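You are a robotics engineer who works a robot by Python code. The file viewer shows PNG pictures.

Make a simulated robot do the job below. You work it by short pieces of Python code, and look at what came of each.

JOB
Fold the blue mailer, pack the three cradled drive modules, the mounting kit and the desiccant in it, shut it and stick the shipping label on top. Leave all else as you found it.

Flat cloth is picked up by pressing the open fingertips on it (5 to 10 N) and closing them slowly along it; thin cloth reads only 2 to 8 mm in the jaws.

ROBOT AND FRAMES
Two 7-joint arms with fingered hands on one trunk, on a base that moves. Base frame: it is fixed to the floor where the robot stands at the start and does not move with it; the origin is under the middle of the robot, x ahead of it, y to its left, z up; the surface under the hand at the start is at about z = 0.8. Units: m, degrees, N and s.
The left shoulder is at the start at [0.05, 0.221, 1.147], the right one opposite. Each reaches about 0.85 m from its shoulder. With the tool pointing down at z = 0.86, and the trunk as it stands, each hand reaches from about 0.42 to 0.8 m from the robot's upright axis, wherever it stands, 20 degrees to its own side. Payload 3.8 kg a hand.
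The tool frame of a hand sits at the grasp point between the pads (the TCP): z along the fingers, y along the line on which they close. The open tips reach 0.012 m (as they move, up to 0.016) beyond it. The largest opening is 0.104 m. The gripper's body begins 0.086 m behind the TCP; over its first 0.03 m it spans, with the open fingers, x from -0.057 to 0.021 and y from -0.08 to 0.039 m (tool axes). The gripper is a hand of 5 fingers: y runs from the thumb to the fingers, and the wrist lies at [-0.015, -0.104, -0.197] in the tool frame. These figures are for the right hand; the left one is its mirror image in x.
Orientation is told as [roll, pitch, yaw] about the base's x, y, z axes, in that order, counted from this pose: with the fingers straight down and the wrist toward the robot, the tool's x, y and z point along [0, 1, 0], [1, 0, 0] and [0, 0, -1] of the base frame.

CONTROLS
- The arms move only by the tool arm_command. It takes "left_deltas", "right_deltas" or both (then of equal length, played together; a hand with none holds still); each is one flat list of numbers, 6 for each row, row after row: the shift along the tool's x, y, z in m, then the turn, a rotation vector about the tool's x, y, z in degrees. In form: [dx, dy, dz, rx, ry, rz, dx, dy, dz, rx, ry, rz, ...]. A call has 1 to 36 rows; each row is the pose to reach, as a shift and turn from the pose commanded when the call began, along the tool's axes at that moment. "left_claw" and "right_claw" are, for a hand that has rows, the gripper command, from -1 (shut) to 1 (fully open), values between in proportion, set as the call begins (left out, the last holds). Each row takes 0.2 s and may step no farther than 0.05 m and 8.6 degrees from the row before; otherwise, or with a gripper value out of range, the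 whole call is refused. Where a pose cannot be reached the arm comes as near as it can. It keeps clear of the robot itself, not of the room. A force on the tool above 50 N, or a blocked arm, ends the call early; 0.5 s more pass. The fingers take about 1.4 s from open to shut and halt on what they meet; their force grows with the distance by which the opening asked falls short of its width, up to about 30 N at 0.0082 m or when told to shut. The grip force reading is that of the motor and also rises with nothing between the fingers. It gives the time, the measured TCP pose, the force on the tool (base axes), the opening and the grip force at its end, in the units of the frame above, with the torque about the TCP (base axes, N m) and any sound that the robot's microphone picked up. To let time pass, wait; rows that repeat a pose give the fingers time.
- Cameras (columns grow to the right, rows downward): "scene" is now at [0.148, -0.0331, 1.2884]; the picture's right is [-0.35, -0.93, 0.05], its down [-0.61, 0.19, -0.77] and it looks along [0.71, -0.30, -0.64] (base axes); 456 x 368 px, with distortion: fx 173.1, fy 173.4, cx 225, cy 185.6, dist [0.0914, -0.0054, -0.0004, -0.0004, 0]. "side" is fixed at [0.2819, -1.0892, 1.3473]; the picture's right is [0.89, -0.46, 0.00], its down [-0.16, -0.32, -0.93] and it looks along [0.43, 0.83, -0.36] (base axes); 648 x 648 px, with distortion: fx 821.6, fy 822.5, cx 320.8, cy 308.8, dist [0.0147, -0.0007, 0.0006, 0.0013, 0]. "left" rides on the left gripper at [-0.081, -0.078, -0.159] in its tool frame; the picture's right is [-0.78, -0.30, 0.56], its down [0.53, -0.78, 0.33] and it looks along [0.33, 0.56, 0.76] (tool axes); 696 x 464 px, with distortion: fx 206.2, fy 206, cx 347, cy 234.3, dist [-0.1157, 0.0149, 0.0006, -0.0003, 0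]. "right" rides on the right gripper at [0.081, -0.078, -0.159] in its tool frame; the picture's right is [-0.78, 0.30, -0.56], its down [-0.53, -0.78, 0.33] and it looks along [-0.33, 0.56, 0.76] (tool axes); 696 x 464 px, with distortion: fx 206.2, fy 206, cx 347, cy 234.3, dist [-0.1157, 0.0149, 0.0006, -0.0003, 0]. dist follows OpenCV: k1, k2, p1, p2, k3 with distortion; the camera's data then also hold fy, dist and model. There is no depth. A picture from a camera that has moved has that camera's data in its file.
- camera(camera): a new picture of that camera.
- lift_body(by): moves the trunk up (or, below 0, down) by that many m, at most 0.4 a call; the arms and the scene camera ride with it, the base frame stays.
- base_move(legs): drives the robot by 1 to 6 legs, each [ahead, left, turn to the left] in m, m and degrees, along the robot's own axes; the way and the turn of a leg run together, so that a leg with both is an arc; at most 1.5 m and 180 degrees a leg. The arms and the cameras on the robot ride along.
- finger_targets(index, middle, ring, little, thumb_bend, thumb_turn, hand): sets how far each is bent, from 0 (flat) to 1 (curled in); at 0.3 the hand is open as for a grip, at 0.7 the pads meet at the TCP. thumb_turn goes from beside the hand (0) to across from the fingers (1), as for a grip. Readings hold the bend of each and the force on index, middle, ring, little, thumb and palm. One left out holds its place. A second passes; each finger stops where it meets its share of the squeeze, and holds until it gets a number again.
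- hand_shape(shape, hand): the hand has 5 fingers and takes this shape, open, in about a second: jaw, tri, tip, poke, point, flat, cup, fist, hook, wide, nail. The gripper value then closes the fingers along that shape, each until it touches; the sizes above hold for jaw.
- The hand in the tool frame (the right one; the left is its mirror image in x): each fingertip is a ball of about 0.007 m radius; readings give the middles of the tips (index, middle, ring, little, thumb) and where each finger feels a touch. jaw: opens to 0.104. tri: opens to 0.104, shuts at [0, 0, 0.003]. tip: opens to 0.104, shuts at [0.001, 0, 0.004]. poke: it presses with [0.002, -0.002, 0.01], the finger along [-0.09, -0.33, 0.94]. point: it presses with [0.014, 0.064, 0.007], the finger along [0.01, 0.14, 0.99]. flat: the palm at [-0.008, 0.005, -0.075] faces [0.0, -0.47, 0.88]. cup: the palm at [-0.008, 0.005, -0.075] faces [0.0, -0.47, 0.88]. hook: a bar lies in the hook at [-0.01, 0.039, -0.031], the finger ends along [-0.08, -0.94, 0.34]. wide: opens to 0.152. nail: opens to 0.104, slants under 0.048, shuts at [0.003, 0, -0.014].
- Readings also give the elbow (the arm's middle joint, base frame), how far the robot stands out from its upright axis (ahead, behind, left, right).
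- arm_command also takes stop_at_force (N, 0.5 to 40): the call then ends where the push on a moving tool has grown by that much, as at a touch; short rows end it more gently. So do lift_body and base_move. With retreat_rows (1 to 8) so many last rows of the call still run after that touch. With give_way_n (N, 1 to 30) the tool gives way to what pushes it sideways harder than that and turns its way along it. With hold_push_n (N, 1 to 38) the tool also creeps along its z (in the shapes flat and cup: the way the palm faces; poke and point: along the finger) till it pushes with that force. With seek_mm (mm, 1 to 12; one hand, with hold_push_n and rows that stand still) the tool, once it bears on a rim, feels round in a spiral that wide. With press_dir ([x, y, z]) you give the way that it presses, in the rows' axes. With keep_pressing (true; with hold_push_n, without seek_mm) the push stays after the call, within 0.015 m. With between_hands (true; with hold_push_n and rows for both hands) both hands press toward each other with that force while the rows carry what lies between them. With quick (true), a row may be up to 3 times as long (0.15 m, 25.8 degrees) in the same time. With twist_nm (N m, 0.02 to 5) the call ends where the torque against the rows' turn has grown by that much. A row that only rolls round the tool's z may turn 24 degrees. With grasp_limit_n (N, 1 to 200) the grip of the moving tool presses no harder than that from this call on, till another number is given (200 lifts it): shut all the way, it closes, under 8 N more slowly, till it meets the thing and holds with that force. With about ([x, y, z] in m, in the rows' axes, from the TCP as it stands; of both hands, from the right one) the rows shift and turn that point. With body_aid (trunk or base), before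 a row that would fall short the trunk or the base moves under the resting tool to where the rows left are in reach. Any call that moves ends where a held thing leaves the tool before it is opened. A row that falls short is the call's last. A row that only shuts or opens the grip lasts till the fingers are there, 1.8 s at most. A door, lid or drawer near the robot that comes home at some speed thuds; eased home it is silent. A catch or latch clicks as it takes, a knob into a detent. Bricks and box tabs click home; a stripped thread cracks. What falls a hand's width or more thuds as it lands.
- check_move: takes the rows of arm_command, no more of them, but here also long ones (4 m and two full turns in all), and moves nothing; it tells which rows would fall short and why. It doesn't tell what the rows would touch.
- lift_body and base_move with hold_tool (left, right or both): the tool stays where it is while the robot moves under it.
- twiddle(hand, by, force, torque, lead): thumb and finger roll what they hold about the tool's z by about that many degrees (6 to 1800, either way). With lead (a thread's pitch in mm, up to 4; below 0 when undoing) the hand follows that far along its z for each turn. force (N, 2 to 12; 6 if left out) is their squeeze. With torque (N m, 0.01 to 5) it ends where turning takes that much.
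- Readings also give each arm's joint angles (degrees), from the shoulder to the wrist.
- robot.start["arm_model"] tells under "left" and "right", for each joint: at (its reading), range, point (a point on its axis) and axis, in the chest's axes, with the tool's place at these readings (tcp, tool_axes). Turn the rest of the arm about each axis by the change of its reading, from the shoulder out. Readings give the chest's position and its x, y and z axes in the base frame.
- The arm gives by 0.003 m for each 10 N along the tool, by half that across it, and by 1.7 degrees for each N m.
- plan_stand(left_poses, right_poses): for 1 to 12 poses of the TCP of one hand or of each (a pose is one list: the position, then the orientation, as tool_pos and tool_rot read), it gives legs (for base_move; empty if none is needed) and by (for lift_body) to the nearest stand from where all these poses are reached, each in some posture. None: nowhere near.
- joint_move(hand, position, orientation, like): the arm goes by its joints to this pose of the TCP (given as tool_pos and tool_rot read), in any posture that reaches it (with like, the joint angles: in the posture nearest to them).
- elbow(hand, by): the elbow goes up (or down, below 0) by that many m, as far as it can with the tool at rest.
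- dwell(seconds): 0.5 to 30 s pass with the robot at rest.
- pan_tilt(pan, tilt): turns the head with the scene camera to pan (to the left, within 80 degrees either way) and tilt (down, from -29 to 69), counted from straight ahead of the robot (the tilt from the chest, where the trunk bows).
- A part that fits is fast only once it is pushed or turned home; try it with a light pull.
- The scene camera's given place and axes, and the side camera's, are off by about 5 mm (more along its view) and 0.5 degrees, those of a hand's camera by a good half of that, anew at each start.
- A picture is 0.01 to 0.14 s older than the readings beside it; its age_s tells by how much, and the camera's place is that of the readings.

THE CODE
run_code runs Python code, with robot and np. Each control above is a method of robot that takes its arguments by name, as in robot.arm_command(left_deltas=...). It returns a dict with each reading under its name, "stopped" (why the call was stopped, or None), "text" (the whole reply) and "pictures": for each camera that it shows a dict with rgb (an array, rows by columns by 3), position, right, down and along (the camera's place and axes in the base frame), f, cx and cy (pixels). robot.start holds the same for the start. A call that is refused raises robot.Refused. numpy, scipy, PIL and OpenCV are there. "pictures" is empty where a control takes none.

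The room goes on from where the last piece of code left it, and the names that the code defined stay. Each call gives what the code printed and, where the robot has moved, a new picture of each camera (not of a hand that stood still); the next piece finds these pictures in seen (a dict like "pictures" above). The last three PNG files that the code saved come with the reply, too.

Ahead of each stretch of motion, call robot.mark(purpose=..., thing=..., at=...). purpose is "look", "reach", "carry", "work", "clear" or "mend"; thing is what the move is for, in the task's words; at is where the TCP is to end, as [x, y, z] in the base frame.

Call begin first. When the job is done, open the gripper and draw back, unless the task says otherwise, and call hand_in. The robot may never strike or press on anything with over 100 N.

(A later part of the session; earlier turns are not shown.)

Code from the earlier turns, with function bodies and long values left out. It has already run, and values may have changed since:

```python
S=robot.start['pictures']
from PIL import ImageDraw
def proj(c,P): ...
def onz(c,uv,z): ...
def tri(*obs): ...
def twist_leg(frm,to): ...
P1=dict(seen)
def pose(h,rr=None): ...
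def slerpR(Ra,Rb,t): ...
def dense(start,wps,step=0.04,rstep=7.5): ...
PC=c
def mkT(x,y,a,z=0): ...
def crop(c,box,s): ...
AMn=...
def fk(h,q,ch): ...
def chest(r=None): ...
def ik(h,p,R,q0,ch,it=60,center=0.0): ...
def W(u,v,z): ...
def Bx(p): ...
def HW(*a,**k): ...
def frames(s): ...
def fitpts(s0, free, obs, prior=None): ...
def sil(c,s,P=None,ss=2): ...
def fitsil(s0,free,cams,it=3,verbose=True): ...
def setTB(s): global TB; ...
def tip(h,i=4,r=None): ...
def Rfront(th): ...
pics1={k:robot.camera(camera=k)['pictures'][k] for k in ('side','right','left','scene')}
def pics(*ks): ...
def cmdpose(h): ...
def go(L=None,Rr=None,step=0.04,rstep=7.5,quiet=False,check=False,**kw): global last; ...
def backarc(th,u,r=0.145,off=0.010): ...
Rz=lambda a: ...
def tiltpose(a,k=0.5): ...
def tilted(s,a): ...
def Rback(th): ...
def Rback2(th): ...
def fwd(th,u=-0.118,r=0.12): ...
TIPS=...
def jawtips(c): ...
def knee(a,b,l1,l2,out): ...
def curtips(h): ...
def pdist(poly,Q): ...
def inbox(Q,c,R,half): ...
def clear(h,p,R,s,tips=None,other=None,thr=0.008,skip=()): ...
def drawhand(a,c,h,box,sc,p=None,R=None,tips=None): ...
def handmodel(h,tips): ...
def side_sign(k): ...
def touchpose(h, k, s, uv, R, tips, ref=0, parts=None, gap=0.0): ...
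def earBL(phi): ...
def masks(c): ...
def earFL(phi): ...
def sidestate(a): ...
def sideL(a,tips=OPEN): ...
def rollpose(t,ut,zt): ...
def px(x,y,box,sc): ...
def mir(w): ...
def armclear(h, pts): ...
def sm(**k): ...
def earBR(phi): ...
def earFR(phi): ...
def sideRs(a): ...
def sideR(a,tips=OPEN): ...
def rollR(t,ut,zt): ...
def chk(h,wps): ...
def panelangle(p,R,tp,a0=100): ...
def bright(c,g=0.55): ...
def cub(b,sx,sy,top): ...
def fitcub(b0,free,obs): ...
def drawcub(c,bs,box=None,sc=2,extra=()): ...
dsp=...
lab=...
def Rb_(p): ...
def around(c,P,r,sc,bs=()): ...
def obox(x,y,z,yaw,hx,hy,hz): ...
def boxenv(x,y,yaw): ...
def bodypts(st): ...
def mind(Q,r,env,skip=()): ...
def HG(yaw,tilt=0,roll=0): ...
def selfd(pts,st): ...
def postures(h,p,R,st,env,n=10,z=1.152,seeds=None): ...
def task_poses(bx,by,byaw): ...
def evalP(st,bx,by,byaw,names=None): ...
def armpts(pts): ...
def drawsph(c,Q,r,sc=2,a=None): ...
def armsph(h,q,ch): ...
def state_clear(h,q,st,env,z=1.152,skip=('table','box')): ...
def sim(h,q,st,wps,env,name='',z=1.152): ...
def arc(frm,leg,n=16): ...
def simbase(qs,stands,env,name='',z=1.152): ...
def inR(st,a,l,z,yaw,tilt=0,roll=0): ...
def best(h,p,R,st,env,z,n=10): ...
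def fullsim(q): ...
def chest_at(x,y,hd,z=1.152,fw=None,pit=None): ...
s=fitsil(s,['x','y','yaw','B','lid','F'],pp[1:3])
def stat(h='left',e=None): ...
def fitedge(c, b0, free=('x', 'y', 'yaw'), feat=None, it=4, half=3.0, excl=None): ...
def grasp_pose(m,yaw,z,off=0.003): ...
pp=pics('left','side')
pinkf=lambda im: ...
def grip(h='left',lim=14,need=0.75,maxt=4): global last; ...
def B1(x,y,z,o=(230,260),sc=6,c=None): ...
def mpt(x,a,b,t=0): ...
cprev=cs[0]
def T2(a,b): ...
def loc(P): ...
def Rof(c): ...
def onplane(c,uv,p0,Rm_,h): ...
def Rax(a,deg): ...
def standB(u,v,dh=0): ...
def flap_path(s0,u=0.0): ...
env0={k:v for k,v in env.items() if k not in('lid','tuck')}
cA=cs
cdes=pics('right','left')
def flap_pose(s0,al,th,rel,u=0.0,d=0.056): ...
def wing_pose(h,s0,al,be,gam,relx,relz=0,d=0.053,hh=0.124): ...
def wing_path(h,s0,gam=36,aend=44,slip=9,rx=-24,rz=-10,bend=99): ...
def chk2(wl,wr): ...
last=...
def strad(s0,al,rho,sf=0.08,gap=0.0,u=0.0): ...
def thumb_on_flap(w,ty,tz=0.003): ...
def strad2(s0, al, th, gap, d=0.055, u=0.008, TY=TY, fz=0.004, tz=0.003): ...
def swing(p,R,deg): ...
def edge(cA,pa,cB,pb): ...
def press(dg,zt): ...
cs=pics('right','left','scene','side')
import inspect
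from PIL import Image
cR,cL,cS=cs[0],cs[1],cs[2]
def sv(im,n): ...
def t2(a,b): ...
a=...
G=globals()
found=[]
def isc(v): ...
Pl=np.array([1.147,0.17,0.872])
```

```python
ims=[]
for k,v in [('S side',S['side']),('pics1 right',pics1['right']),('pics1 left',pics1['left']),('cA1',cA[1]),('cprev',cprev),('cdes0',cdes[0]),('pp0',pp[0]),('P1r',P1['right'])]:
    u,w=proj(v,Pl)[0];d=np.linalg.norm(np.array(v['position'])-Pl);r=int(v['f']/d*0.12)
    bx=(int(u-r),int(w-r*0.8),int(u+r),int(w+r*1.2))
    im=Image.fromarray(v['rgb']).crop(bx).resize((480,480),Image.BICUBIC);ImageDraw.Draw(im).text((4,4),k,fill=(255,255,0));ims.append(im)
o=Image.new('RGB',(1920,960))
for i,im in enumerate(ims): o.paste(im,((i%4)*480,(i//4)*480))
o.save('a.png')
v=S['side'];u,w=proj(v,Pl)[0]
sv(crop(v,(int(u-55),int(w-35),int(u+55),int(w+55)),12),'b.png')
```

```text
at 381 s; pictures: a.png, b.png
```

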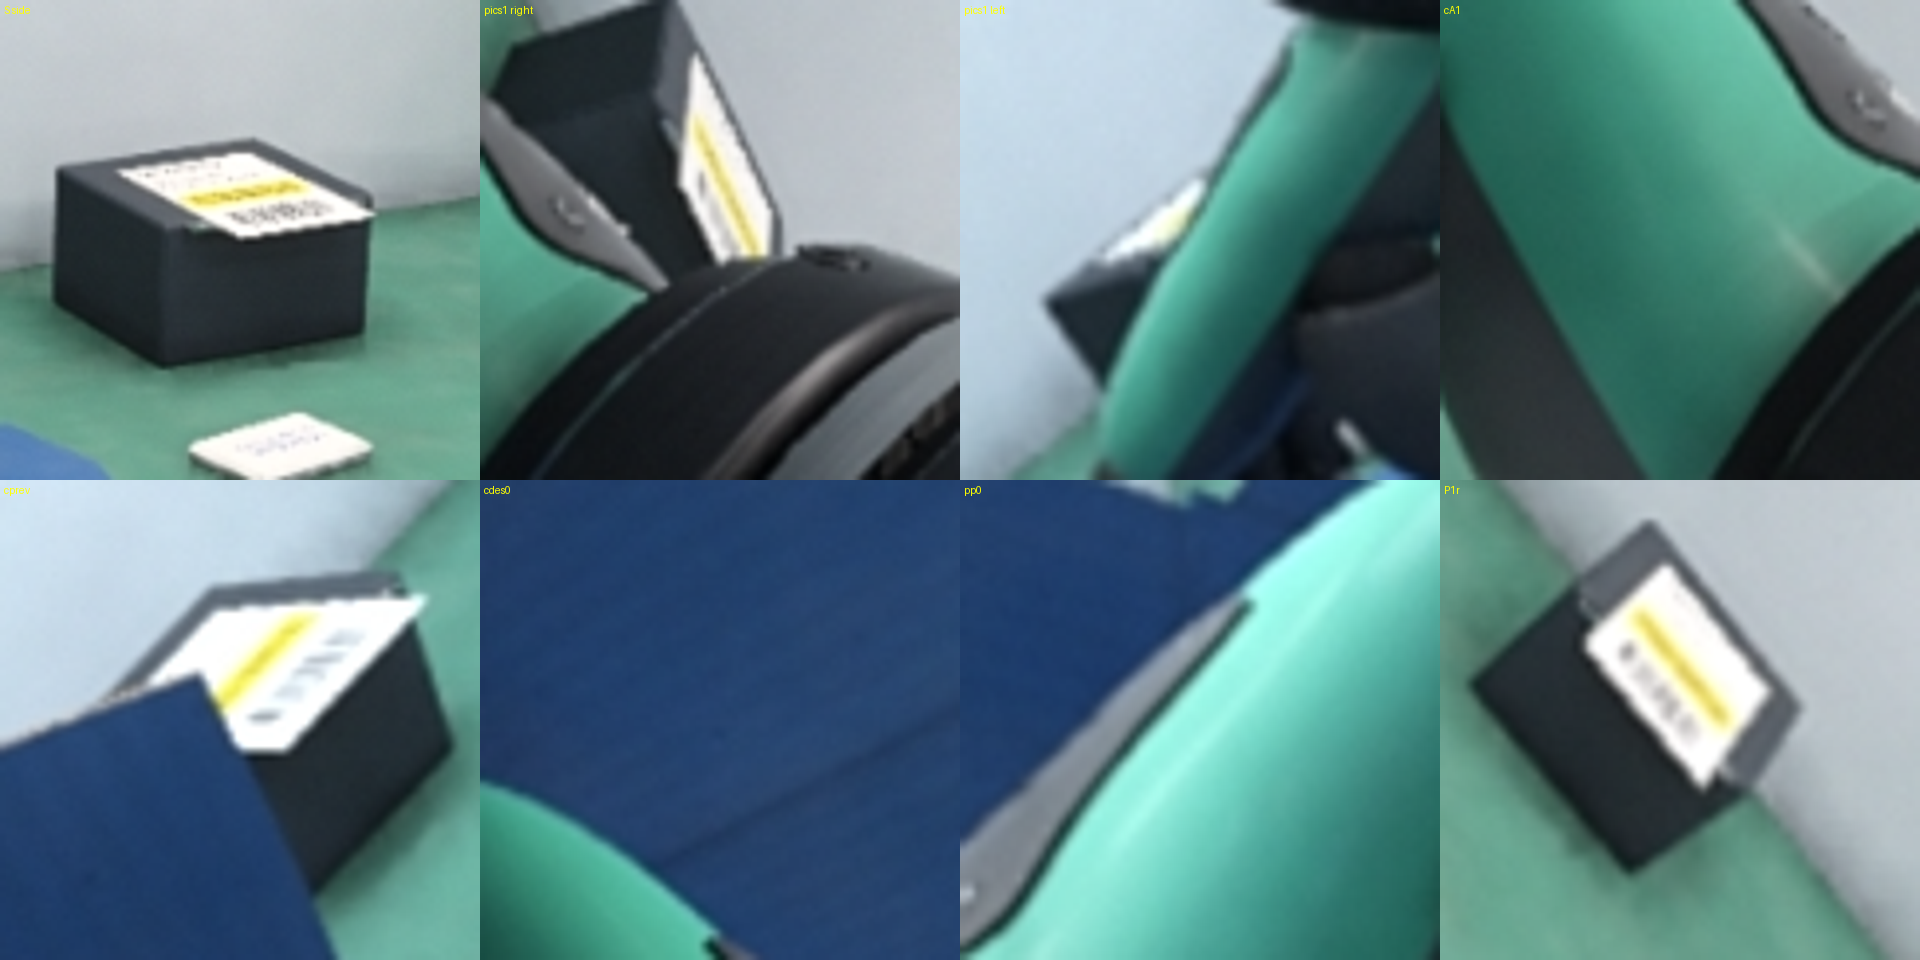

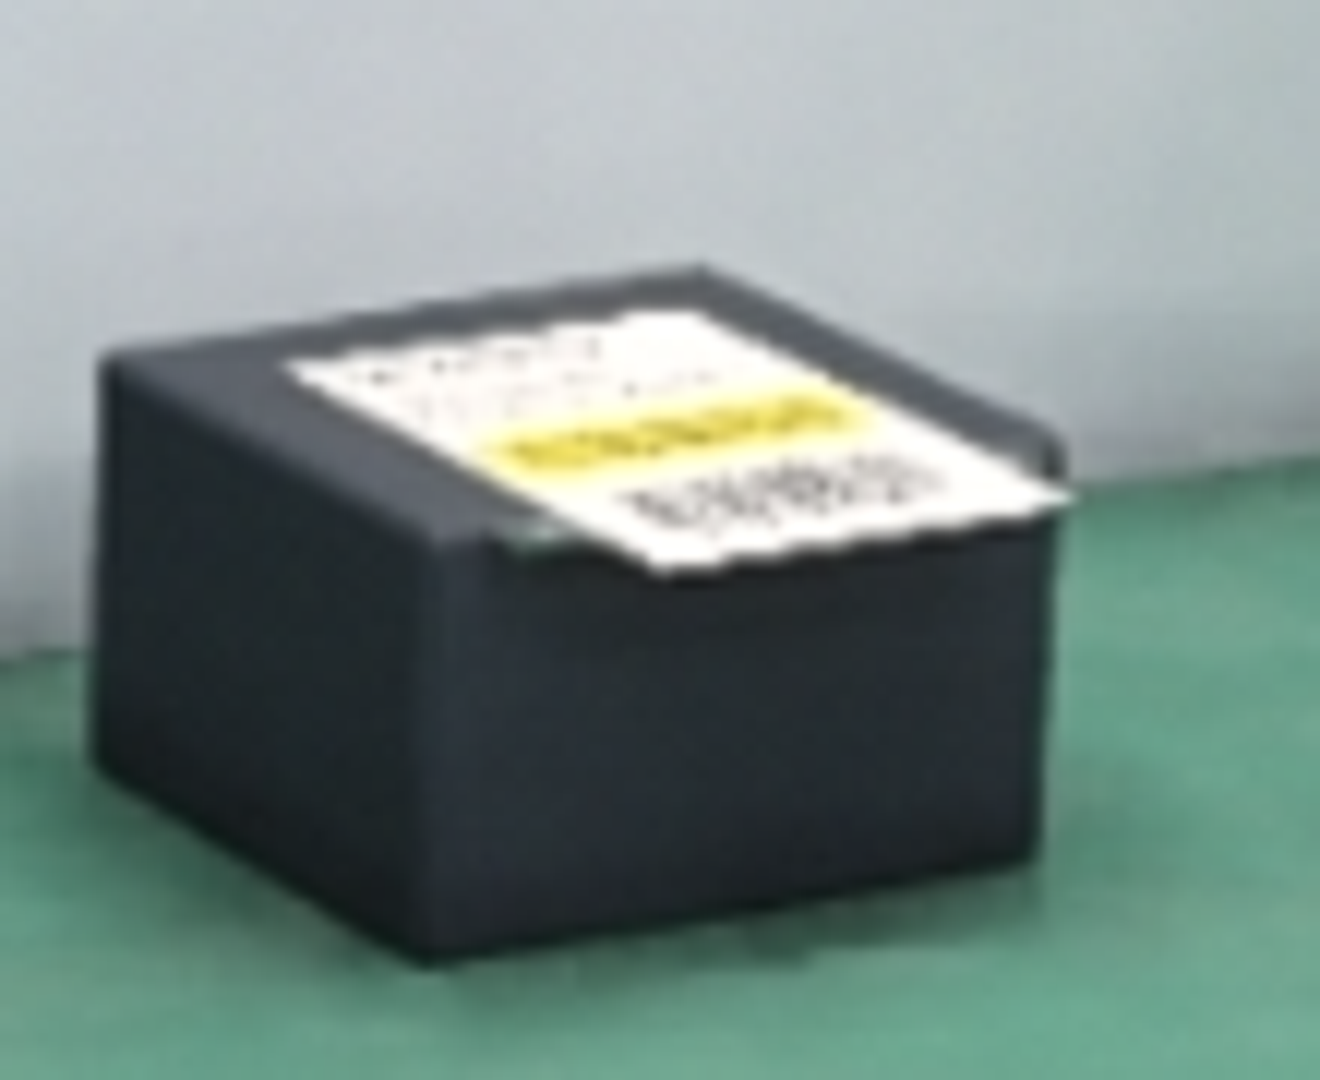

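```python
cc,Rc,hc=env0['card']
N=3500
U,V=np.meshgrid(np.arange(-0.215,0.215,1/N),np.arange(0.158,-0.158,-1/N))
P=cc+U.reshape(-1,1)*Rc[:,0]+V.reshape(-1,1)*Rc[:,1]
uv=proj(PC,P).reshape(*U.shape,2).astype(np.float32)
import cv2
sv(cv2.remap(PC['rgb'],uv[...,0],uv[...,1],cv2.INTER_CUBIC),'a.png')
print(AMn['left']['rg'])
print(TIPS)
```

```text
[[ -66.  170.]
 [ -23.  147.]
 [-147.  147.]
 [   2.  144.]
 [-164.  164.]
 [-115.  115.]
 [-172.  172.]]
{'open': [[0.006, 0.058, 0.003], [-0.011, 0.059, 0.004], [-0.028, 0.06, 0], [-0.043, 0.057, -0.019], [0, -0.059, 0.002]], 'shut': [[0.006, 0.007, 0.004], [-0.011, 0.007, 0.004], [-0.027, 0.008, 0], [-0.042, 0.01, -0.012], [0, -0.008, 0.003]], 'flat': [[0.0117, 0.0956, -0.0219], [-0.0104, 0.101, -0.0151], [-0.032, 0.092, -0.0179], [-0.054, 0.073, -0.032], [0.0478, 0.0512, -0.0454]]}
at 381 s; pictures: a.png
```

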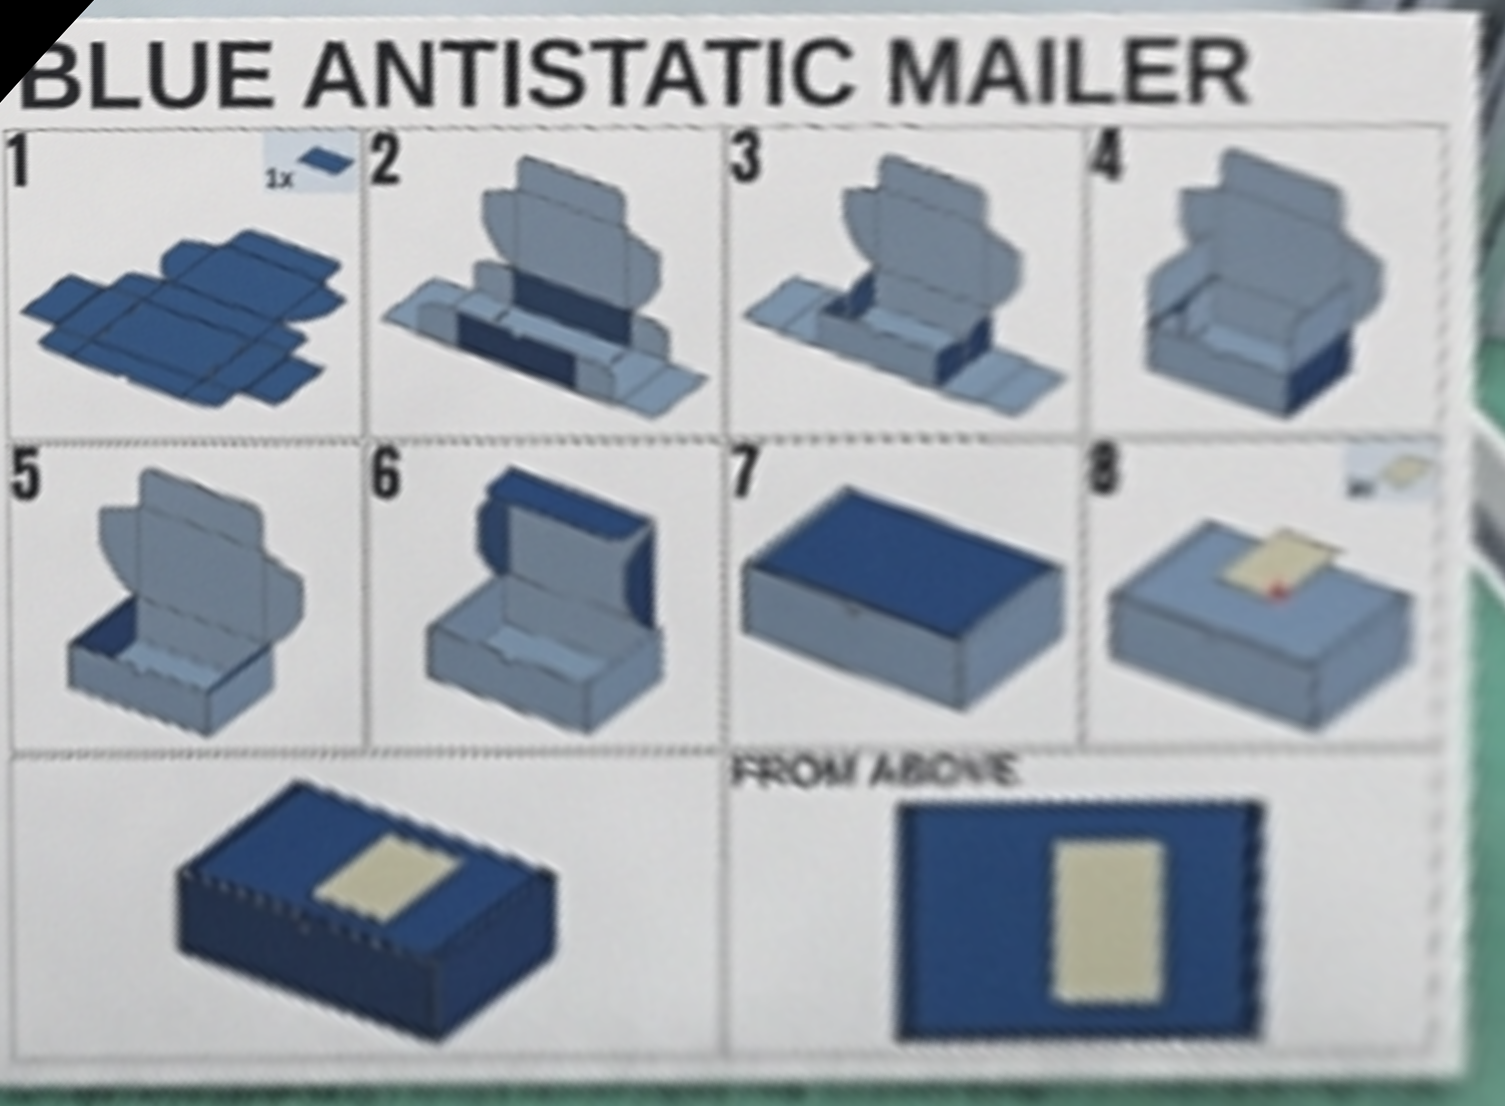

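```python
print('plate rear-left',onz(cS,px(1003,441,(0,0),3),0.802),onz(cR,px(709,708,(0,0),2),0.802))
print('prop tip',onz(cS,px(1060,422,(0,0),3),0.802),onz(cR,px(771,757,(0,0),2),0.802))
print('card BL',onz(cS,px(1155,543,(0,0),3),0.80))
qR=np.array(last['right_joint angles'],float);qL=np.array(last['left_joint angles'],float)
ch=chest();print(fk('right',qR,ch)[2].round(3)); 
pts=fk('right',qR,ch)[2];print(np.linalg.norm(pts[3]-pts[1]),np.linalg.norm(pts[5]-pts[3]),np.linalg.norm(pts[6]-pts[5]))
print((pts[5]-pose('right')[0])@pose('right')[1],(pts[6]-pose('right')[0])@pose('right')[1])
```

```text
plate rear-left [ 1.1743 -0.1619  0.802 ] [ 1.1757 -0.1605  0.802 ]
prop tip [ 1.2626 -0.1506  0.802 ] [ 1.2589 -0.1526  0.802 ]
card BL [ 1.2214 -0.3473  0.8   ]
[[ 0.748 -0.696  1.145]
 [ 0.815 -0.715  1.145]
 [ 0.902 -0.702  1.141]
 [ 1.099 -0.642  1.134]
 [ 1.113 -0.534  1.139]
 [ 1.081 -0.314  1.153]
 [ 1.068 -0.277  1.114]]
0.2935018223120772 0.32926424607225435 0.05501410381441889
[-0.0149 -0.1045 -0.198 ] [-0.0149 -0.0714 -0.154 ]
at 381 s; pictures: none, as the robot has not moved
```

```python
s['lid']=94;s['tuck']=87
envL=dict(env0);envL['box']=boxenv(s['x'],s['y'],s['yaw'])['box']
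envL['disp']=obox(dsp['x'],dsp['y'],0.836,dsp['yaw'],0.059,0.054,0.036)
labyaw=90-1.3
labfront=np.array([lab['x'],lab['y'],0.872])-Rz(labyaw)@np.array([lab['W']/2,0,0])
pinch=labfront+Rz(labyaw)@np.array([0.014,0,0])
PP=np.array([-0.001,-0.0005,0.004])
def pick(psi,tilt=60): R=HG(psi,tilt);return pinch-R@PP,R
def place(psi,tilt=58):
    R=HG(psi-labyaw+90+s['yaw'],tilt);return W(0.02,-0.035,0.078+0.05)-R@PP,R
def run(h,q,st,wps,env,z=1.152,st0=None):
    ch=chest_at(*st,z=z);p,R,_,_=fk(h,q,ch);wa=(9,);wh=(9,);we=0;wdq=0;jm=999;rg=AMn[h]['rg'];dm=0
    for p,R in dense((p,R),wps,0.04,8):
        qn,e,a,pts=ik(h,p,R,q,ch,30);wdq=max(wdq,np.abs(qn-q).max());q=qn;we=max(we,e);jm=min(jm,np.minimum(q-rg[:,0],rg[:,1]-q).min())
        a_,h_,el=state_clear(h,q,st,env,z,skip=('table','box','disp'));wa=min(wa,a_);wh=min(wh,h_);dm=max(dm,np.linalg.norm(pts[5]-pts[1]))
    return q,dict(err=round(we,3),dq=round(wdq),jm=round(jm),arm=wa,hand=wh,d=round(dm,3),el=el.round(2).tolist())
print(pinch,W(0.02,-0.035,0.128))
import time;t0=time.time()
for st in [(0.70,-0.60,80),(0.70,-0.60,88),(0.76,-0.60,80),(0.76,-0.60,88),(0.76,-0.60,96),(0.82,-0.60,88),(0.82,-0.60,98),(0.76,-0.62,106)]:
    B,rb=bodypts(st);print(st,'body',mind(B,rb,envL)[:2])
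    for psi in (75,88):
        # start posture: hand pulled in front of the shoulder
        ch=chest_at(*st);p,R=pick(psi)
        q0,e,a,_=ik('right',*inR(st,0.50,-0.2,0.98,0,30),qR,ch,200)
        q1,r1=run('right',q0,st,[(p-Rz(psi)@[0.07,0,-0.02],R),(p,R)],envL)
        p2,R2=place(psi)
        q2,r2=run('right',q1,st,[(p+[-0.02,-0.08,0.09],R),(p2+[0,0,0.06],R2),(p2,R2)],envL)
        print('  ',psi,q1.round().astype(int).tolist(),r1,'\n      ',q2.round().astype(int).tolist(),r2)
print(time.time()-t0)
```

```text
[1.1458 0.1254 0.872 ] [ 0.7489 -0.1814  0.928 ]
(0.7, -0.6, 80) body (0.051014618468755574, 'table')
   75 [69, 36, -86, 51, -64, -38, 147] {'err': np.float64(0.0), 'dq': 16, 'jm': 9, 'arm': (0.029, 'table', 'wr'), 'hand': (0.105, 'card', 'wrist'), 'd': np.float64(0.585), 'el': [1.11, -0.39, 1.03]} 
       [43, 10, -89, 113, -64, -113, 76] {'err': np.float64(0.0), 'dq': 13, 'jm': 2, 'arm': (0.042, 'card', 'fore'), 'hand': (0.083, 'card', 'wrist'), 'd': np.float64(0.557), 'el': [0.98, -0.43, 0.91]}
   88 [69, 38, -85, 47, -90, -32, 170] {'err': np.float64(0.003), 'dq': 20, 'jm': 2, 'arm': (0.008, 'card', 'fore'), 'hand': (0.055, 'card', 'wrist'), 'd': np.float64(0.592), 'el': [1.12, -0.4, 1.03]} 
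       [55, 20, -99, 122, -53, -109, 85] {'err': np.float64(0.0), 'dq': 17, 'jm': 5, 'arm': (0.013, 'card', 'fore'), 'hand': (0.04, 'card', 'wrist'), 'd': np.float64(0.557), 'el': [1.03, -0.4, 0.95]}
(0.7, -0.6, 88) body (0.06492529317409859, 'table')
   75 [68, 50, -89, 63, -57, -44, 144] {'err': np.float64(0.0), 'dq': 13, 'jm': 7, 'arm': (0.028, 'table', 'wr'), 'hand': (0.111, 'card', 'wrist'), 'd': np.float64(0.56), 'el': [1.13, -0.38, 1.04]} 
       [36, 16, -82, 117, -71, -113, 73] {'err': np.float64(0.0), 'dq': 11, 'jm': 2, 'arm': (0.034, 'card', 'fore'), 'hand': (0.083, 'card', 'wrist'), 'd': np.float64(0.531), 'el': [0.98, -0.42, 0.89]}
   88 [62, 51, -77, 57, -90, -33, 170] {'err': np.float64(0.0), 'dq': 13, 'jm': 2, 'arm': (0.003, 'card', 'fore'), 'hand': (0.061, 'card', 'wrist'), 'd': np.float64(0.573), 'el': [1.14, -0.4, 1.03]} 
       [48, 26, -93, 126, -59, -111, 82] {'err': np.float64(0.0), 'dq': 12, 'jm': 4, 'arm': (0.007, 'card', 'fore'), 'hand': (0.04, 'card', 'wrist'), 'd': np.float64(0.546), 'el': [1.03, -0.39, 0.93]}
(0.76, -0.6, 80) body (0.04902530776544403, 'table')
   75 [69, 34, -88, 59, -54, -44, 136] {'err': np.float64(0.0), 'dq': 14, 'jm': 10, 'arm': (0.023, 'card', 'fore'), 'hand': (0.091, 'card', 'palm'), 'd': np.float64(0.57), 'el': [1.16, -0.39, 1.02]} 
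       [41, -1, -89, 102, -67, -113, 75] {'err': np.float64(0.0), 'dq': 12, 'jm': 2, 'arm': (0.019, 'card', 'fore'), 'hand': (0.083, 'card', 'wrist'), 'd': np.float64(0.541), 'el': [0.98, -0.42, 0.9]}
   88 [67, 36, -83, 54, -83, -33, 160] {'err': np.float64(0.0), 'dq': 18, 'jm': 10, 'arm': (-0.012, 'card', 'fore'), 'hand': (0.046, 'card', 'wrist'), 'd': np.float64(0.579), 'el': [1.17, -0.4, 1.02]} 
       [52, 8, -97, 113, -55, -110, 82] {'err': np.float64(0.0), 'dq': 13, 'jm': 4, 'arm': (-0.009, 'card', 'fore'), 'hand': (0.04, 'card', 'wrist'), 'd': np.float64(0.55), 'el': [1.03, -0.39, 0.93]}
(0.76, -0.6, 88) body (0.06293598247078705, 'table')
   75 [68, 48, -89, 69, -50, -50, 135] {'err': np.float64(0.0), 'dq': 12, 'jm': 8, 'arm': (0.008, 'card', 'fore'), 'hand': (0.103, 'card', 'wrist'), 'd': np.float64(0.544), 'el': [1.18, -0.37, 1.04]} 
       [36, 4, -82, 106, -73, -113, 72] {'err': np.float64(0.0), 'dq': 10, 'jm': 2, 'arm': (0.008, 'card', 'fore'), 'hand': (0.083, 'card', 'wrist'), 'd': np.float64(0.515), 'el': [0.98, -0.42, 0.89]}
   88 [66, 51, -86, 66, -73, -38, 156] {'err': np.float64(0.0), 'dq': 12, 'jm': 7, 'arm': (-0.021, 'card', 'fore'), 'hand': (0.055, 'card', 'wrist'), 'd': np.float64(0.553), 'el': [1.2, -0.39, 1.04]} 
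       [48, 14, -93, 117, -59, -113, 79] {'err': np.float64(0.0), 'dq': 11, 'jm': 2, 'arm': (-0.018, 'card', 'fore'), 'hand': (0.04, 'card', 'wrist'), 'd': np.float64(0.525), 'el': [1.03, -0.37, 0.92]}
(0.76, -0.6, 96) body (0.04933753044144676, 'table')
   75 [67, 60, -92, 78, -47, -55, 137] {'err': np.float64(0.0), 'dq': 11, 'jm': 6, 'arm': (-0.001, 'card', 'fore'), 'hand': (0.11, 'card', 'wrist'), 'd': np.float64(0.52), 'el': [1.2, -0.36, 1.06]} 
       [29, 8, -75, 111, -79, -113, 69] {'err': np.float64(0.0), 'dq': 14, 'jm': 2, 'arm': (0.001, 'card', 'fore'), 'hand': (0.083, 'card', 'wrist'), 'd': np.float64(0.491), 'el': [0.97, -0.41, 0.88]}
   88 [67, 64, -92, 74, -66, -44, 156] {'err': np.float64(0.0), 'dq': 11, 'jm': 5, 'arm': (-0.025, 'card', 'fore'), 'hand': (0.061, 'card', 'wrist'), 'd': np.float64(0.531), 'el': [1.21, -0.37, 1.06]} 
       [40, 19, -86, 121, -66, -113, 75] {'err': np.float64(0.0), 'dq': 10, 'jm': 2, 'arm': (-0.023, 'card', 'fore'), 'hand': (0.04, 'card', 'wrist'), 'd': np.float64(0.503), 'el': [1.03, -0.37, 0.91]}
(0.82, -0.6, 88) body (0.06094667176747545, 'table')
   75 [69, 43, -90, 73, -45, -56, 128] {'err': np.float64(0.0), 'dq': 12, 'jm': 8, 'arm': (-0.017, 'card', 'fore'), 'hand': (0.085, 'card', 'wrist'), 'd': np.float64(0.534), 'el': [1.23, -0.36, 1.03]} 
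       [36, -8, -83, 93, -74, -113, 73] {'err': np.float64(0.0), 'dq': 10, 'jm': 2, 'arm': (-0.017, 'card', 'fore'), 'hand': (0.083, 'card', 'wrist'), 'd': np.float64(0.505), 'el': [0.98, -0.42, 0.9]}
   88 [67, 48, -87, 71, -63, -42, 143] {'err': np.float64(0.0), 'dq': 12, 'jm': 8, 'arm': (-0.037, 'card', 'fore'), 'hand': (0.042, 'card', 'wrist'), 'd': np.float64(0.538), 'el': [1.25, -0.38, 1.03]} 
       [47, 2, -93, 105, -59, -113, 78] {'err': np.float64(0.0), 'dq': 10, 'jm': 2, 'arm': (-0.03, 'card', 'fore'), 'hand': (0.04, 'card', 'wrist'), 'd': np.float64(0.509), 'el': [1.03, -0.37, 0.92]}
(0.82, -0.6, 98) body (0.04431093796318111, 'table')
   75 [67, 59, -93, 83, -42, -62, 130] {'err': np.float64(0.0), 'dq': 12, 'jm': 6, 'arm': (-0.027, 'card', 'fore'), 'hand': (0.103, 'card', 'wrist'), 'd': np.float64(0.503), 'el': [1.24, -0.34, 1.06]} 
       [30, -2, -74, 99, -82, -113, 70] {'err': np.float64(0.0), 'dq': 13, 'jm': 2, 'arm': (-0.026, 'card', 'fore'), 'hand': (0.083, 'card', 'wrist'), 'd': np.float64(0.474), 'el': [0.98, -0.41, 0.88]}
   88 [66, 64, -93, 81, -58, -49, 145] {'err': np.float64(0.0), 'dq': 11, 'jm': 6, 'arm': (-0.036, 'card', 'fore'), 'hand': (0.056, 'card', 'wrist'), 'd': np.float64(0.509), 'el': [1.26, -0.35, 1.06]} 
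       [39, 9, -84, 111, -68, -113, 74] {'err': np.float64(0.0), 'dq': 9, 'jm': 2, 'arm': (-0.03, 'card', 'fore'), 'hand': (0.04, 'card', 'wrist'), 'd': np.float64(0.48), 'el': [1.03, -0.36, 0.9]}
(0.76, -0.62, 106) body (0.05608431517663118, 'table')
   75 [67, 72, -97, 81, -44, -59, 142] {'err': np.float64(0.0), 'dq': 11, 'jm': 4, 'arm': (0.001, 'card', 'fore'), 'hand': (0.114, 'card', 'wrist'), 'd': np.float64(0.511), 'el': [1.19, -0.34, 1.08]} 
       [24, 14, -66, 115, -82, -113, 68] {'err': np.float64(0.0), 'dq': 16, 'jm': 2, 'arm': (0.003, 'card', 'fore'), 'hand': (0.083, 'card', 'wrist'), 'd': np.float64(0.482), 'el': [0.97, -0.41, 0.87]}
   88 [69, 75, -101, 76, -63, -50, 161] {'err': np.float64(0.0), 'dq': 10, 'jm': 4, 'arm': (-0.022, 'card', 'fore'), 'hand': (0.065, 'card', 'wrist'), 'd': np.float64(0.524), 'el': [1.2, -0.35, 1.09]} 
       [33, 27, -77, 125, -70, -113, 74] {'err': np.float64(0.0), 'dq': 13, 'jm': 2, 'arm': (-0.02, 'card', 'fore'), 'hand': (0.04, 'card', 'wrist'), 'd': np.float64(0.495), 'el': [1.03, -0.36, 0.9]}
2.647881507873535
at 381 s; pictures: none, as the robot has not moved
```

```python
PP=np.array([0.001,-0.0005,0.004])
SPn=tuple(last['robot x, y, heading'])
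for st in [(0.82,-0.61,55),(0.86,-0.61,62),(0.90,-0.60,68),(0.94,-0.60,75),(0.98,-0.60,75),(0.90,-0.61,55)]:
    B,rb=bodypts(st);print(st,'body',mind(B,rb,envL)[:2])
    for psi in (68,78,88):
        p,R=pick(psi)
        # pre-pose relative to the robot, taken up at SP
        pre=(p-Rz(psi)@[0.12,0,-0.12],R)
        Trel=mkT(*SPn)@np.linalg.inv(mkT(*st));pre0=(Trel[:3,:3]@pre[0]+Trel[:3,3],Trel[:3,:3]@R)
        pl,Rl=pose('left')
        q0,r0=run('left',qL,SPn,[(pl+[0,0,0.04],Rl),pre0],envL)
        q1,r1=run('left',q0,st,[(p-Rz(psi)@[0.05,0,0],R),(p,R)],envL)
        print('  ',psi,pre0[0].round(2),q0.round().astype(int).tolist(),r0,'\n      ',q1.round().astype(int).tolist(),r1)
```

```text
(0.82, -0.61, 55) body (0.03378111077655352, 'table')
   68 [ 0.64 -0.02  0.99] [76, 37, -88, 100, -28, -79, 99] {'err': np.float64(0.0), 'dq': 9, 'jm': 23, 'arm': (0.062, 'box', 'wr'), 'hand': (0.251, 'legL', 'wrist'), 'd': np.float64(0.465), 'el': [0.3, -0.33, 1.05]} 
       [72, 16, -92, 49, -40, -57, 123] {'err': np.float64(0.0), 'dq': 10, 'jm': 39, 'arm': (0.019, 'table', 'wr'), 'hand': (0.071, 'card', 'cam'), 'd': np.float64(0.588), 'el': [0.77, -0.2, 1.02]}
   78 [ 0.66 -0.02  0.99] [81, 25, -93, 91, -23, -91, 99] {'err': np.float64(0.0), 'dq': 8, 'jm': 23, 'arm': (0.058, 'box', 'wr'), 'hand': (0.293, 'wall', 'index'), 'd': np.float64(0.478), 'el': [0.36, -0.31, 1.06]} 
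       [74, 7, -97, 39, -29, -65, 121] {'err': np.float64(0.0), 'dq': 11, 'jm': 27, 'arm': (0.019, 'table', 'wr'), 'hand': (0.036, 'card', 'cam'), 'd': np.float64(0.605), 'el': [0.82, -0.22, 1.02]}
   88 [ 0.68 -0.02  0.99] [84, 13, -96, 77, -16, -100, 101] {'err': np.float64(0.0), 'dq': 7, 'jm': 15, 'arm': (0.054, 'box', 'wr'), 'hand': (0.288, 'wall', 'index'), 'd': np.float64(0.524), 'el': [0.43, -0.31, 1.07]} 
       [73, -11, -101, 11, -22, -63, 122] {'err': np.float64(0.003), 'dq': 19, 'jm': 9, 'arm': (0.019, 'table', 'wr'), 'hand': (0.023, 'prop01', 'cam'), 'd': np.float64(0.623), 'el': [0.88, -0.28, 1.02]}
(0.86, -0.61, 62) body (0.03568957038882423, 'table')
   68 [ 0.69 -0.04  0.99] [75, 34, -87, 101, -29, -75, 98] {'err': np.float64(0.0), 'dq': 9, 'jm': 23, 'arm': (0.067, 'box', 'wr'), 'hand': (0.261, 'legL', 'wrist'), 'd': np.float64(0.465), 'el': [0.32, -0.33, 1.05]} 
       [71, 13, -91, 50, -43, -54, 124] {'err': np.float64(0.0), 'dq': 10, 'jm': 36, 'arm': (0.019, 'table', 'wr'), 'hand': (0.071, 'card', 'cam'), 'd': np.float64(0.588), 'el': [0.78, -0.22, 1.01]}
   78 [ 0.71 -0.04  0.99] [81, 23, -93, 93, -24, -89, 99] {'err': np.float64(0.0), 'dq': 8, 'jm': 23, 'arm': (0.064, 'box', 'wr'), 'hand': (0.307, 'legL', 'wrist'), 'd': np.float64(0.471), 'el': [0.37, -0.31, 1.06]} 
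       [74, 4, -97, 40, -32, -63, 122] {'err': np.float64(0.0), 'dq': 11, 'jm': 27, 'arm': (0.019, 'table', 'wr'), 'hand': (0.036, 'card', 'cam'), 'd': np.float64(0.602), 'el': [0.82, -0.23, 1.02]}
   88 [ 0.73 -0.04  0.99] [84, 11, -96, 80, -18, -98, 100] {'err': np.float64(0.0), 'dq': 7, 'jm': 17, 'arm': (0.058, 'box', 'wr'), 'hand': (0.312, 'wall', 'index'), 'd': np.float64(0.515), 'el': [0.44, -0.31, 1.07]} 
       [73, -14, -102, 11, -24, -61, 124] {'err': np.float64(0.001), 'dq': 24, 'jm': 9, 'arm': (0.019, 'table', 'wr'), 'hand': (0.023, 'prop01', 'cam'), 'd': np.float64(0.623), 'el': [0.89, -0.29, 1.02]}
(0.9, -0.6, 68) body (0.029210268686825386, 'table')
   68 [ 0.72 -0.07  0.99] [74, 34, -87, 104, -31, -72, 98] {'err': np.float64(0.0), 'dq': 10, 'jm': 23, 'arm': (0.077, 'box', 'wr'), 'hand': (0.265, 'legL', 'wrist'), 'd': np.float64(0.465), 'el': [0.32, -0.33, 1.04]} 
       [70, 12, -91, 55, -46, -53, 123] {'err': np.float64(0.0), 'dq': 10, 'jm': 35, 'arm': (0.019, 'table', 'wr'), 'hand': (0.071, 'card', 'cam'), 'd': np.float64(0.578), 'el': [0.78, -0.22, 1.01]}
   78 [ 0.74 -0.07  0.99] [80, 22, -93, 97, -26, -87, 98] {'err': np.float64(0.0), 'dq': 8, 'jm': 23, 'arm': (0.077, 'box', 'wr'), 'hand': (0.311, 'legL', 'wrist'), 'd': np.float64(0.465), 'el': [0.38, -0.32, 1.06]} 
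       [73, 5, -98, 47, -34, -63, 121] {'err': np.float64(0.0), 'dq': 10, 'jm': 28, 'arm': (0.019, 'table', 'wr'), 'hand': (0.036, 'card', 'cam'), 'd': np.float64(0.592), 'el': [0.82, -0.23, 1.02]}
   88 [ 0.76 -0.07  0.99] [84, 10, -97, 85, -19, -98, 100] {'err': np.float64(0.0), 'dq': 8, 'jm': 17, 'arm': (0.07, 'box', 'wr'), 'hand': (0.312, 'card', 'cam'), 'd': np.float64(0.498), 'el': [0.44, -0.32, 1.07]} 
       [74, -7, -102, 32, -25, -69, 120] {'err': np.float64(0.0), 'dq': 12, 'jm': 16, 'arm': (0.019, 'table', 'wr'), 'hand': (0.023, 'prop01', 'cam'), 'd': np.float64(0.612), 'el': [0.87, -0.25, 1.02]}
(0.94, -0.6, 75) body (0.035871544011840145, 'table')
   68 [ 0.75 -0.09  0.99] [73, 32, -86, 105, -32, -67, 97] {'err': np.float64(0.0), 'dq': 11, 'jm': 23, 'arm': (0.081, 'box', 'wr'), 'hand': (0.273, 'legL', 'wrist'), 'd': np.float64(0.465), 'el': [0.33, -0.33, 1.04]} 
       [69, 9, -90, 53, -51, -49, 125] {'err': np.float64(0.0), 'dq': 10, 'jm': 32, 'arm': (0.019, 'table', 'wr'), 'hand': (0.071, 'card', 'cam'), 'd': np.float64(0.581), 'el': [0.79, -0.24, 1.01]}
   78 [ 0.77 -0.1   0.99] [79, 21, -93, 98, -27, -83, 98] {'err': np.float64(0.0), 'dq': 9, 'jm': 23, 'arm': (0.085, 'box', 'wr'), 'hand': (0.319, 'legL', 'wrist'), 'd': np.float64(0.465), 'el': [0.38, -0.32, 1.05]} 
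       [73, 2, -98, 47, -38, -60, 122] {'err': np.float64(0.0), 'dq': 10, 'jm': 25, 'arm': (0.019, 'table', 'wr'), 'hand': (0.036, 'card', 'cam'), 'd': np.float64(0.592), 'el': [0.83, -0.25, 1.02]}
   88 [ 0.79 -0.1   0.99] [83, 9, -97, 87, -21, -95, 99] {'err': np.float64(0.0), 'dq': 8, 'jm': 20, 'arm': (0.082, 'box', 'wr'), 'hand': (0.306, 'card', 'cam'), 'd': np.float64(0.49), 'el': [0.45, -0.32, 1.07]} 
       [74, -9, -103, 34, -28, -66, 121] {'err': np.float64(0.0), 'dq': 12, 'jm': 14, 'arm': (0.019, 'table', 'wr'), 'hand': (0.023, 'prop01', 'cam'), 'd': np.float64(0.611), 'el': [0.88, -0.27, 1.02]}
(0.98, -0.6, 75) body (0.0345453368762991, 'table')
   68 [ 0.71 -0.09  0.99] [70, 39, -84, 110, -34, -64, 97] {'err': np.float64(0.0), 'dq': 11, 'jm': 23, 'arm': (0.088, 'box', 'wr'), 'hand': (0.244, 'legL', 'wrist'), 'd': np.float64(0.465), 'el': [0.29, -0.34, 1.04]} 
       [67, 18, -87, 63, -52, -48, 123] {'err': np.float64(0.0), 'dq': 9, 'jm': 40, 'arm': (0.019, 'table', 'wr'), 'hand': (0.071, 'card', 'cam'), 'd': np.float64(0.561), 'el': [0.79, -0.24, 1.0]}
   78 [ 0.73 -0.1   0.99] [77, 29, -92, 105, -29, -82, 97] {'err': np.float64(0.0), 'dq': 9, 'jm': 23, 'arm': (0.089, 'box', 'wr'), 'hand': (0.286, 'legL', 'wrist'), 'd': np.float64(0.465), 'el': [0.34, -0.32, 1.05]} 
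       [72, 11, -96, 59, -39, -61, 120] {'err': np.float64(0.0), 'dq': 9, 'jm': 34, 'arm': (0.019, 'table', 'wr'), 'hand': (0.036, 'card', 'cam'), 'd': np.float64(0.569), 'el': [0.82, -0.24, 1.01]}
   88 [ 0.75 -0.1   0.99] [82, 17, -96, 96, -23, -95, 99] {'err': np.float64(0.0), 'dq': 8, 'jm': 20, 'arm': (0.088, 'box', 'wr'), 'hand': (0.335, 'legL', 'wrist'), 'd': np.float64(0.465), 'el': [0.41, -0.31, 1.06]} 
       [74, 3, -101, 51, -29, -71, 119] {'err': np.float64(0.0), 'dq': 9, 'jm': 23, 'arm': (0.019, 'table', 'wr'), 'hand': (0.023, 'prop01', 'cam'), 'd': np.float64(0.586), 'el': [0.86, -0.24, 1.02]}
(0.9, -0.61, 55) body (0.03112869650547137, 'table')
   68 [ 0.57 -0.05  0.99] [72, 52, -85, 115, -31, -78, 100] {'err': np.float64(0.0), 'dq': 10, 'jm': 23, 'arm': (0.092, 'box', 'wr'), 'hand': (0.2, 'legL', 'wrist'), 'd': np.float64(0.465), 'el': [0.23, -0.36, 1.06]} 
       [68, 34, -89, 71, -42, -60, 121] {'err': np.float64(0.0), 'dq': 9, 'jm': 36, 'arm': (0.019, 'table', 'wr'), 'hand': (0.071, 'card', 'cam'), 'd': np.float64(0.54), 'el': [0.76, -0.18, 1.02]}
   78 [ 0.59 -0.05  0.99] [78, 41, -91, 108, -26, -93, 99] {'err': np.float64(0.0), 'dq': 9, 'jm': 22, 'arm': (0.078, 'box', 'wr'), 'hand': (0.238, 'legL', 'wrist'), 'd': np.float64(0.465), 'el': [0.29, -0.33, 1.06]} 
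       [72, 27, -95, 66, -32, -72, 119] {'err': np.float64(0.0), 'dq': 8, 'jm': 25, 'arm': (0.019, 'table', 'wr'), 'hand': (0.036, 'card', 'cam'), 'd': np.float64(0.553), 'el': [0.8, -0.18, 1.02]}
   88 [ 0.61 -0.04  0.99] [83, 29, -95, 97, -20, -104, 99] {'err': np.float64(0.0), 'dq': 7, 'jm': 11, 'arm': (0.065, 'box', 'wr'), 'hand': (0.282, 'legL', 'wrist'), 'd': np.float64(0.465), 'el': [0.34, -0.31, 1.07]} 
       [75, 19, -100, 57, -23, -80, 118] {'err': np.float64(0.0), 'dq': 8, 'jm': 14, 'arm': (0.019, 'table', 'wr'), 'hand': (0.023, 'prop01', 'cam'), 'd': np.float64(0.573), 'el': [0.84, -0.19, 1.03]}
at 381 s; pictures: none, as the robot has not moved
```

```python
ST=(0.90,-0.617,58);PSI=72;TILT=58
p,R=pick(PSI,TILT)
pre=(p-Rz(PSI-12)@[0.085,0,-0.115],R)
Trel=mkT(*SPn)@np.linalg.inv(mkT(*ST));pre0=(Trel[:3,:3]@pre[0]+Trel[:3,3],Trel[:3,:3]@R)
pl,Rl=pose('left');pr,Rr_=pose('right')
wl=[(pl+[-0.005,0.005,0.035],Rl),pre0]
rp=inR(SPn,0.43,-0.275,0.985,28,8)
wr=[rp]
print(pre,pre0[0],rp[0])
q0=sim('left',qL,SPn,wl,envL,'L');q0r=sim('right',qR,SPn,wr,envL,'R')
simbase({'left':q0,'right':q0r},[SPn,ST],envL,'drive')
q1=sim('left',q0,ST,[(p-Rz(PSI)@[0.045,0,0],R),(p,R)],envL,'pick')
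print(twist_leg(SPn,ST))
print(len(dense((pl,Rl),wl,0.04,7.5)),len(dense((pr,Rr_),wr,0.022,7.5)))
go(L=wl,Rr=wr,check=True)
```

```text
(array([1.1033, 0.0485, 0.9895]), array([[-0.9511,  0.1638,  0.2621],
       [ 0.309 ,  0.504 ,  0.8065],
       [ 0.    ,  0.848 , -0.5299]])) [ 0.5906 -0.0054  0.9895] [ 0.9658 -0.3591  0.985 ]
L [73, 44, -83, 103, -27, -73, 98] elb [ 0.27 -0.34  1.05] err 0.0 dq 5 jm 24 (0.065, 'box', 'wr') (0.225, 'legL', 'wrist')
R [93, 98, -82, 134, 86, -48, 10] elb [ 1.09 -0.8   1.15] err 0.0 dq 6 jm 10 (0.125, 'card', 'wr') (0.116, 'card', 'palm')
drive body (0.039, 'table', [0.9, -0.62, 58.0]) {'left': [(0.057, 'box', 'wr'), (0.049, 'box', 'thumb')], 'right': [(0.2, 'prop02', 'wr'), (0.051, 'card', 'ring')]}
pick [69, 26, -87, 65, -39, -60, 117] elb [ 0.78 -0.2   1.01] err 0.0 dq 5 jm 42 (0.026, 'table', 'wr') (0.041, 'disp', 'thumb')
[0.20345871530548013, -0.25370073948125726, -16.700000000000003]
10 8
CHECK 10 rows: every row is in reach
left fingertips at the last pose, as now bent (base frame): [[0.598, 0.025, 1.032], [0.581, 0.025, 1.032], [0.565, 0.022, 1.033], [0.549, 0.009, 1.043], [0.591, -0.031, 0.944]]
right fingertips at the last pose, as now bent (base frame): [[0.956, -0.343, 0.984], [0.972, -0.34, 0.984], [0.988, -0.335, 0.988], [1.002, -0.332, 1.001], [0.968, -0.377, 0.979]]
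at 381 s; pictures: scene, side
```

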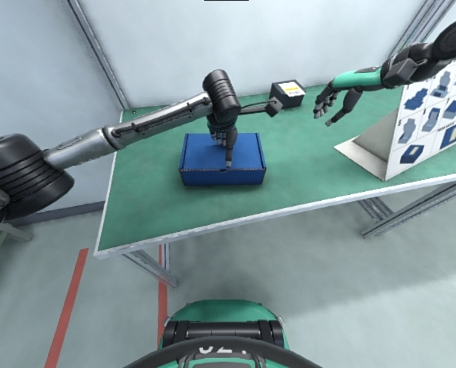

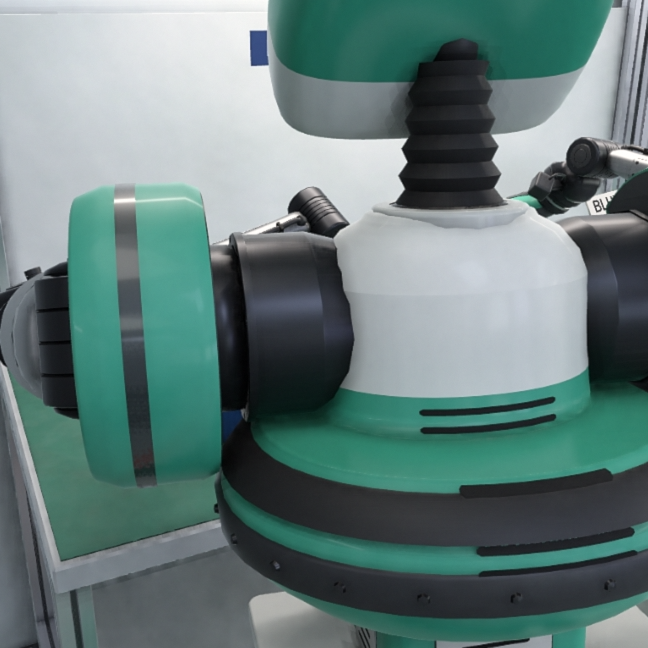

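```python
for a,l,z,yw in [(0.40,-0.33,1.0,22),(0.37,-0.37,1.0,15),(0.42,-0.30,1.02,25),(0.36,-0.40,0.99,10)]:
    rp=inR(SPn,a,l,z,yw,8)
    q0r=sim('right',qR,SPn,[rp],envL,str((a,l,z,yw)))
    simbase({'right':q0r},[SPn,ST],envL,'   drive')
```

```text
(0.4, -0.33, 1.0, 22) [95, 111, -80, 135, 93, -49, 4] elb [ 1.07 -0.86  1.16] err 0.0 dq 5 jm 9 (0.122, 'card', 'wr') (0.111, 'card', 'palm')
   drive body (0.039, 'table', [0.9, -0.62, 58.0]) {'right': [(0.249, 'prop02', 'wr'), (0.098, 'card', 'middle')]}
(0.37, -0.37, 1.0, 15) [95, 121, -81, 138, 94, -49, 3] elb [ 1.04 -0.9   1.16] err 0.0 dq 5 jm 6 (0.121, 'card', 'wr') (0.109, 'card', 'palm')
   drive body (0.039, 'table', [0.9, -0.62, 58.0]) {'right': [(0.288, 'prop02', 'wr'), (0.133, 'card', 'middle')]}
(0.42, -0.3, 1.02, 25) [97, 103, -78, 133, 92, -53, 8] elb [ 1.09 -0.82  1.15] err 0.0 dq 5 jm 11 (0.124, 'card', 'wr') (0.114, 'card', 'palm')
   drive body (0.039, 'table', [0.9, -0.62, 58.0]) {'right': [(0.23, 'prop02', 'wr'), (0.083, 'card', 'ring')]}
(0.36, -0.4, 0.99, 10) [94, 125, -82, 137, 93, -47, 3] elb [ 1.02 -0.92  1.16] err 0.0 dq 5 jm 7 (0.12, 'card', 'wr') (0.107, 'card', 'palm')
   drive body (0.039, 'table', [0.9, -0.62, 58.0]) {'right': [(0.302, 'prop02', 'wr'), (0.144, 'card', 'index')]}
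at 381 s; pictures: none, as the robot has not moved
```

```python
rp=inR(SPn,0.41,-0.32,1.005,23,8)
wl=[(pl+[-0.012,0.012,0.03],slerpR(Rl,pre0[1],0.07)),pre0]
sim('left',qL,SPn,wl,envL,'L')
robot.mark(purpose='reach',thing='shipping label',at=[float(x) for x in pick(PSI,TILT)[0].round(3)])
go(L=wl,Rr=[(rp[0],rp[1],0.024)])
stat('left',envL);stat('right',envL)
qL=np.array(last['left_joint angles'],float);qR=np.array(last['right_joint angles'],float)
simbase({'left':qL,'right':qR},[tuple(last['robot x, y, heading']),ST],envL,'drive',z=last['chest position'][2])
```

```text
L [73, 44, -84, 103, -27, -74, 99] elb [ 0.27 -0.34  1.05] err 0.0 dq 5 jm 25 (0.065, 'box', 'wr') (0.225, 'legL', 'wrist')
t 383.7 stopped: None  []
  left [0.5905, -0.0068, 0.9903] [-0.1, -58.1, 88.5] F [-0.2, 0.3, 0.0] open 0.0906 ff [0.1, 0.0, 0.0, 0.0, 0.0, 0.0] q [72.5, 44.6, -82.6, 102.7, -27.5, -72.9, 98.4]
  right [1.0047, -0.3905, 1.0063] [-0.1, -8.0, 97.6] F [-0.9, -0.4, 0.2] open 0.019 ff [0.1, 0.1, 0.0, 0.0, 0.1, 0.0] q [98.2, 106.0, -82.5, 133.8, 90.6, -50.7, 6.5]
  elbow [0.2694, -0.3494, 1.0537] arm 0.066 box wr hand 0.225 legL wrist chest z 1.1529
  elbow [1.0786, -0.8429, 1.1524] arm 0.286 card wr hand 0.194 card little chest z 1.1529
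drive body (0.039, 'table', [0.9, -0.62, 58.0]) {'left': [(0.057, 'box', 'wr'), (0.05, 'box', 'thumb')], 'right': [(0.235, 'prop02', 'wr'), (0.086, 'card', 'middle')]}
at 384 s; pictures: scene, right, left, side
```

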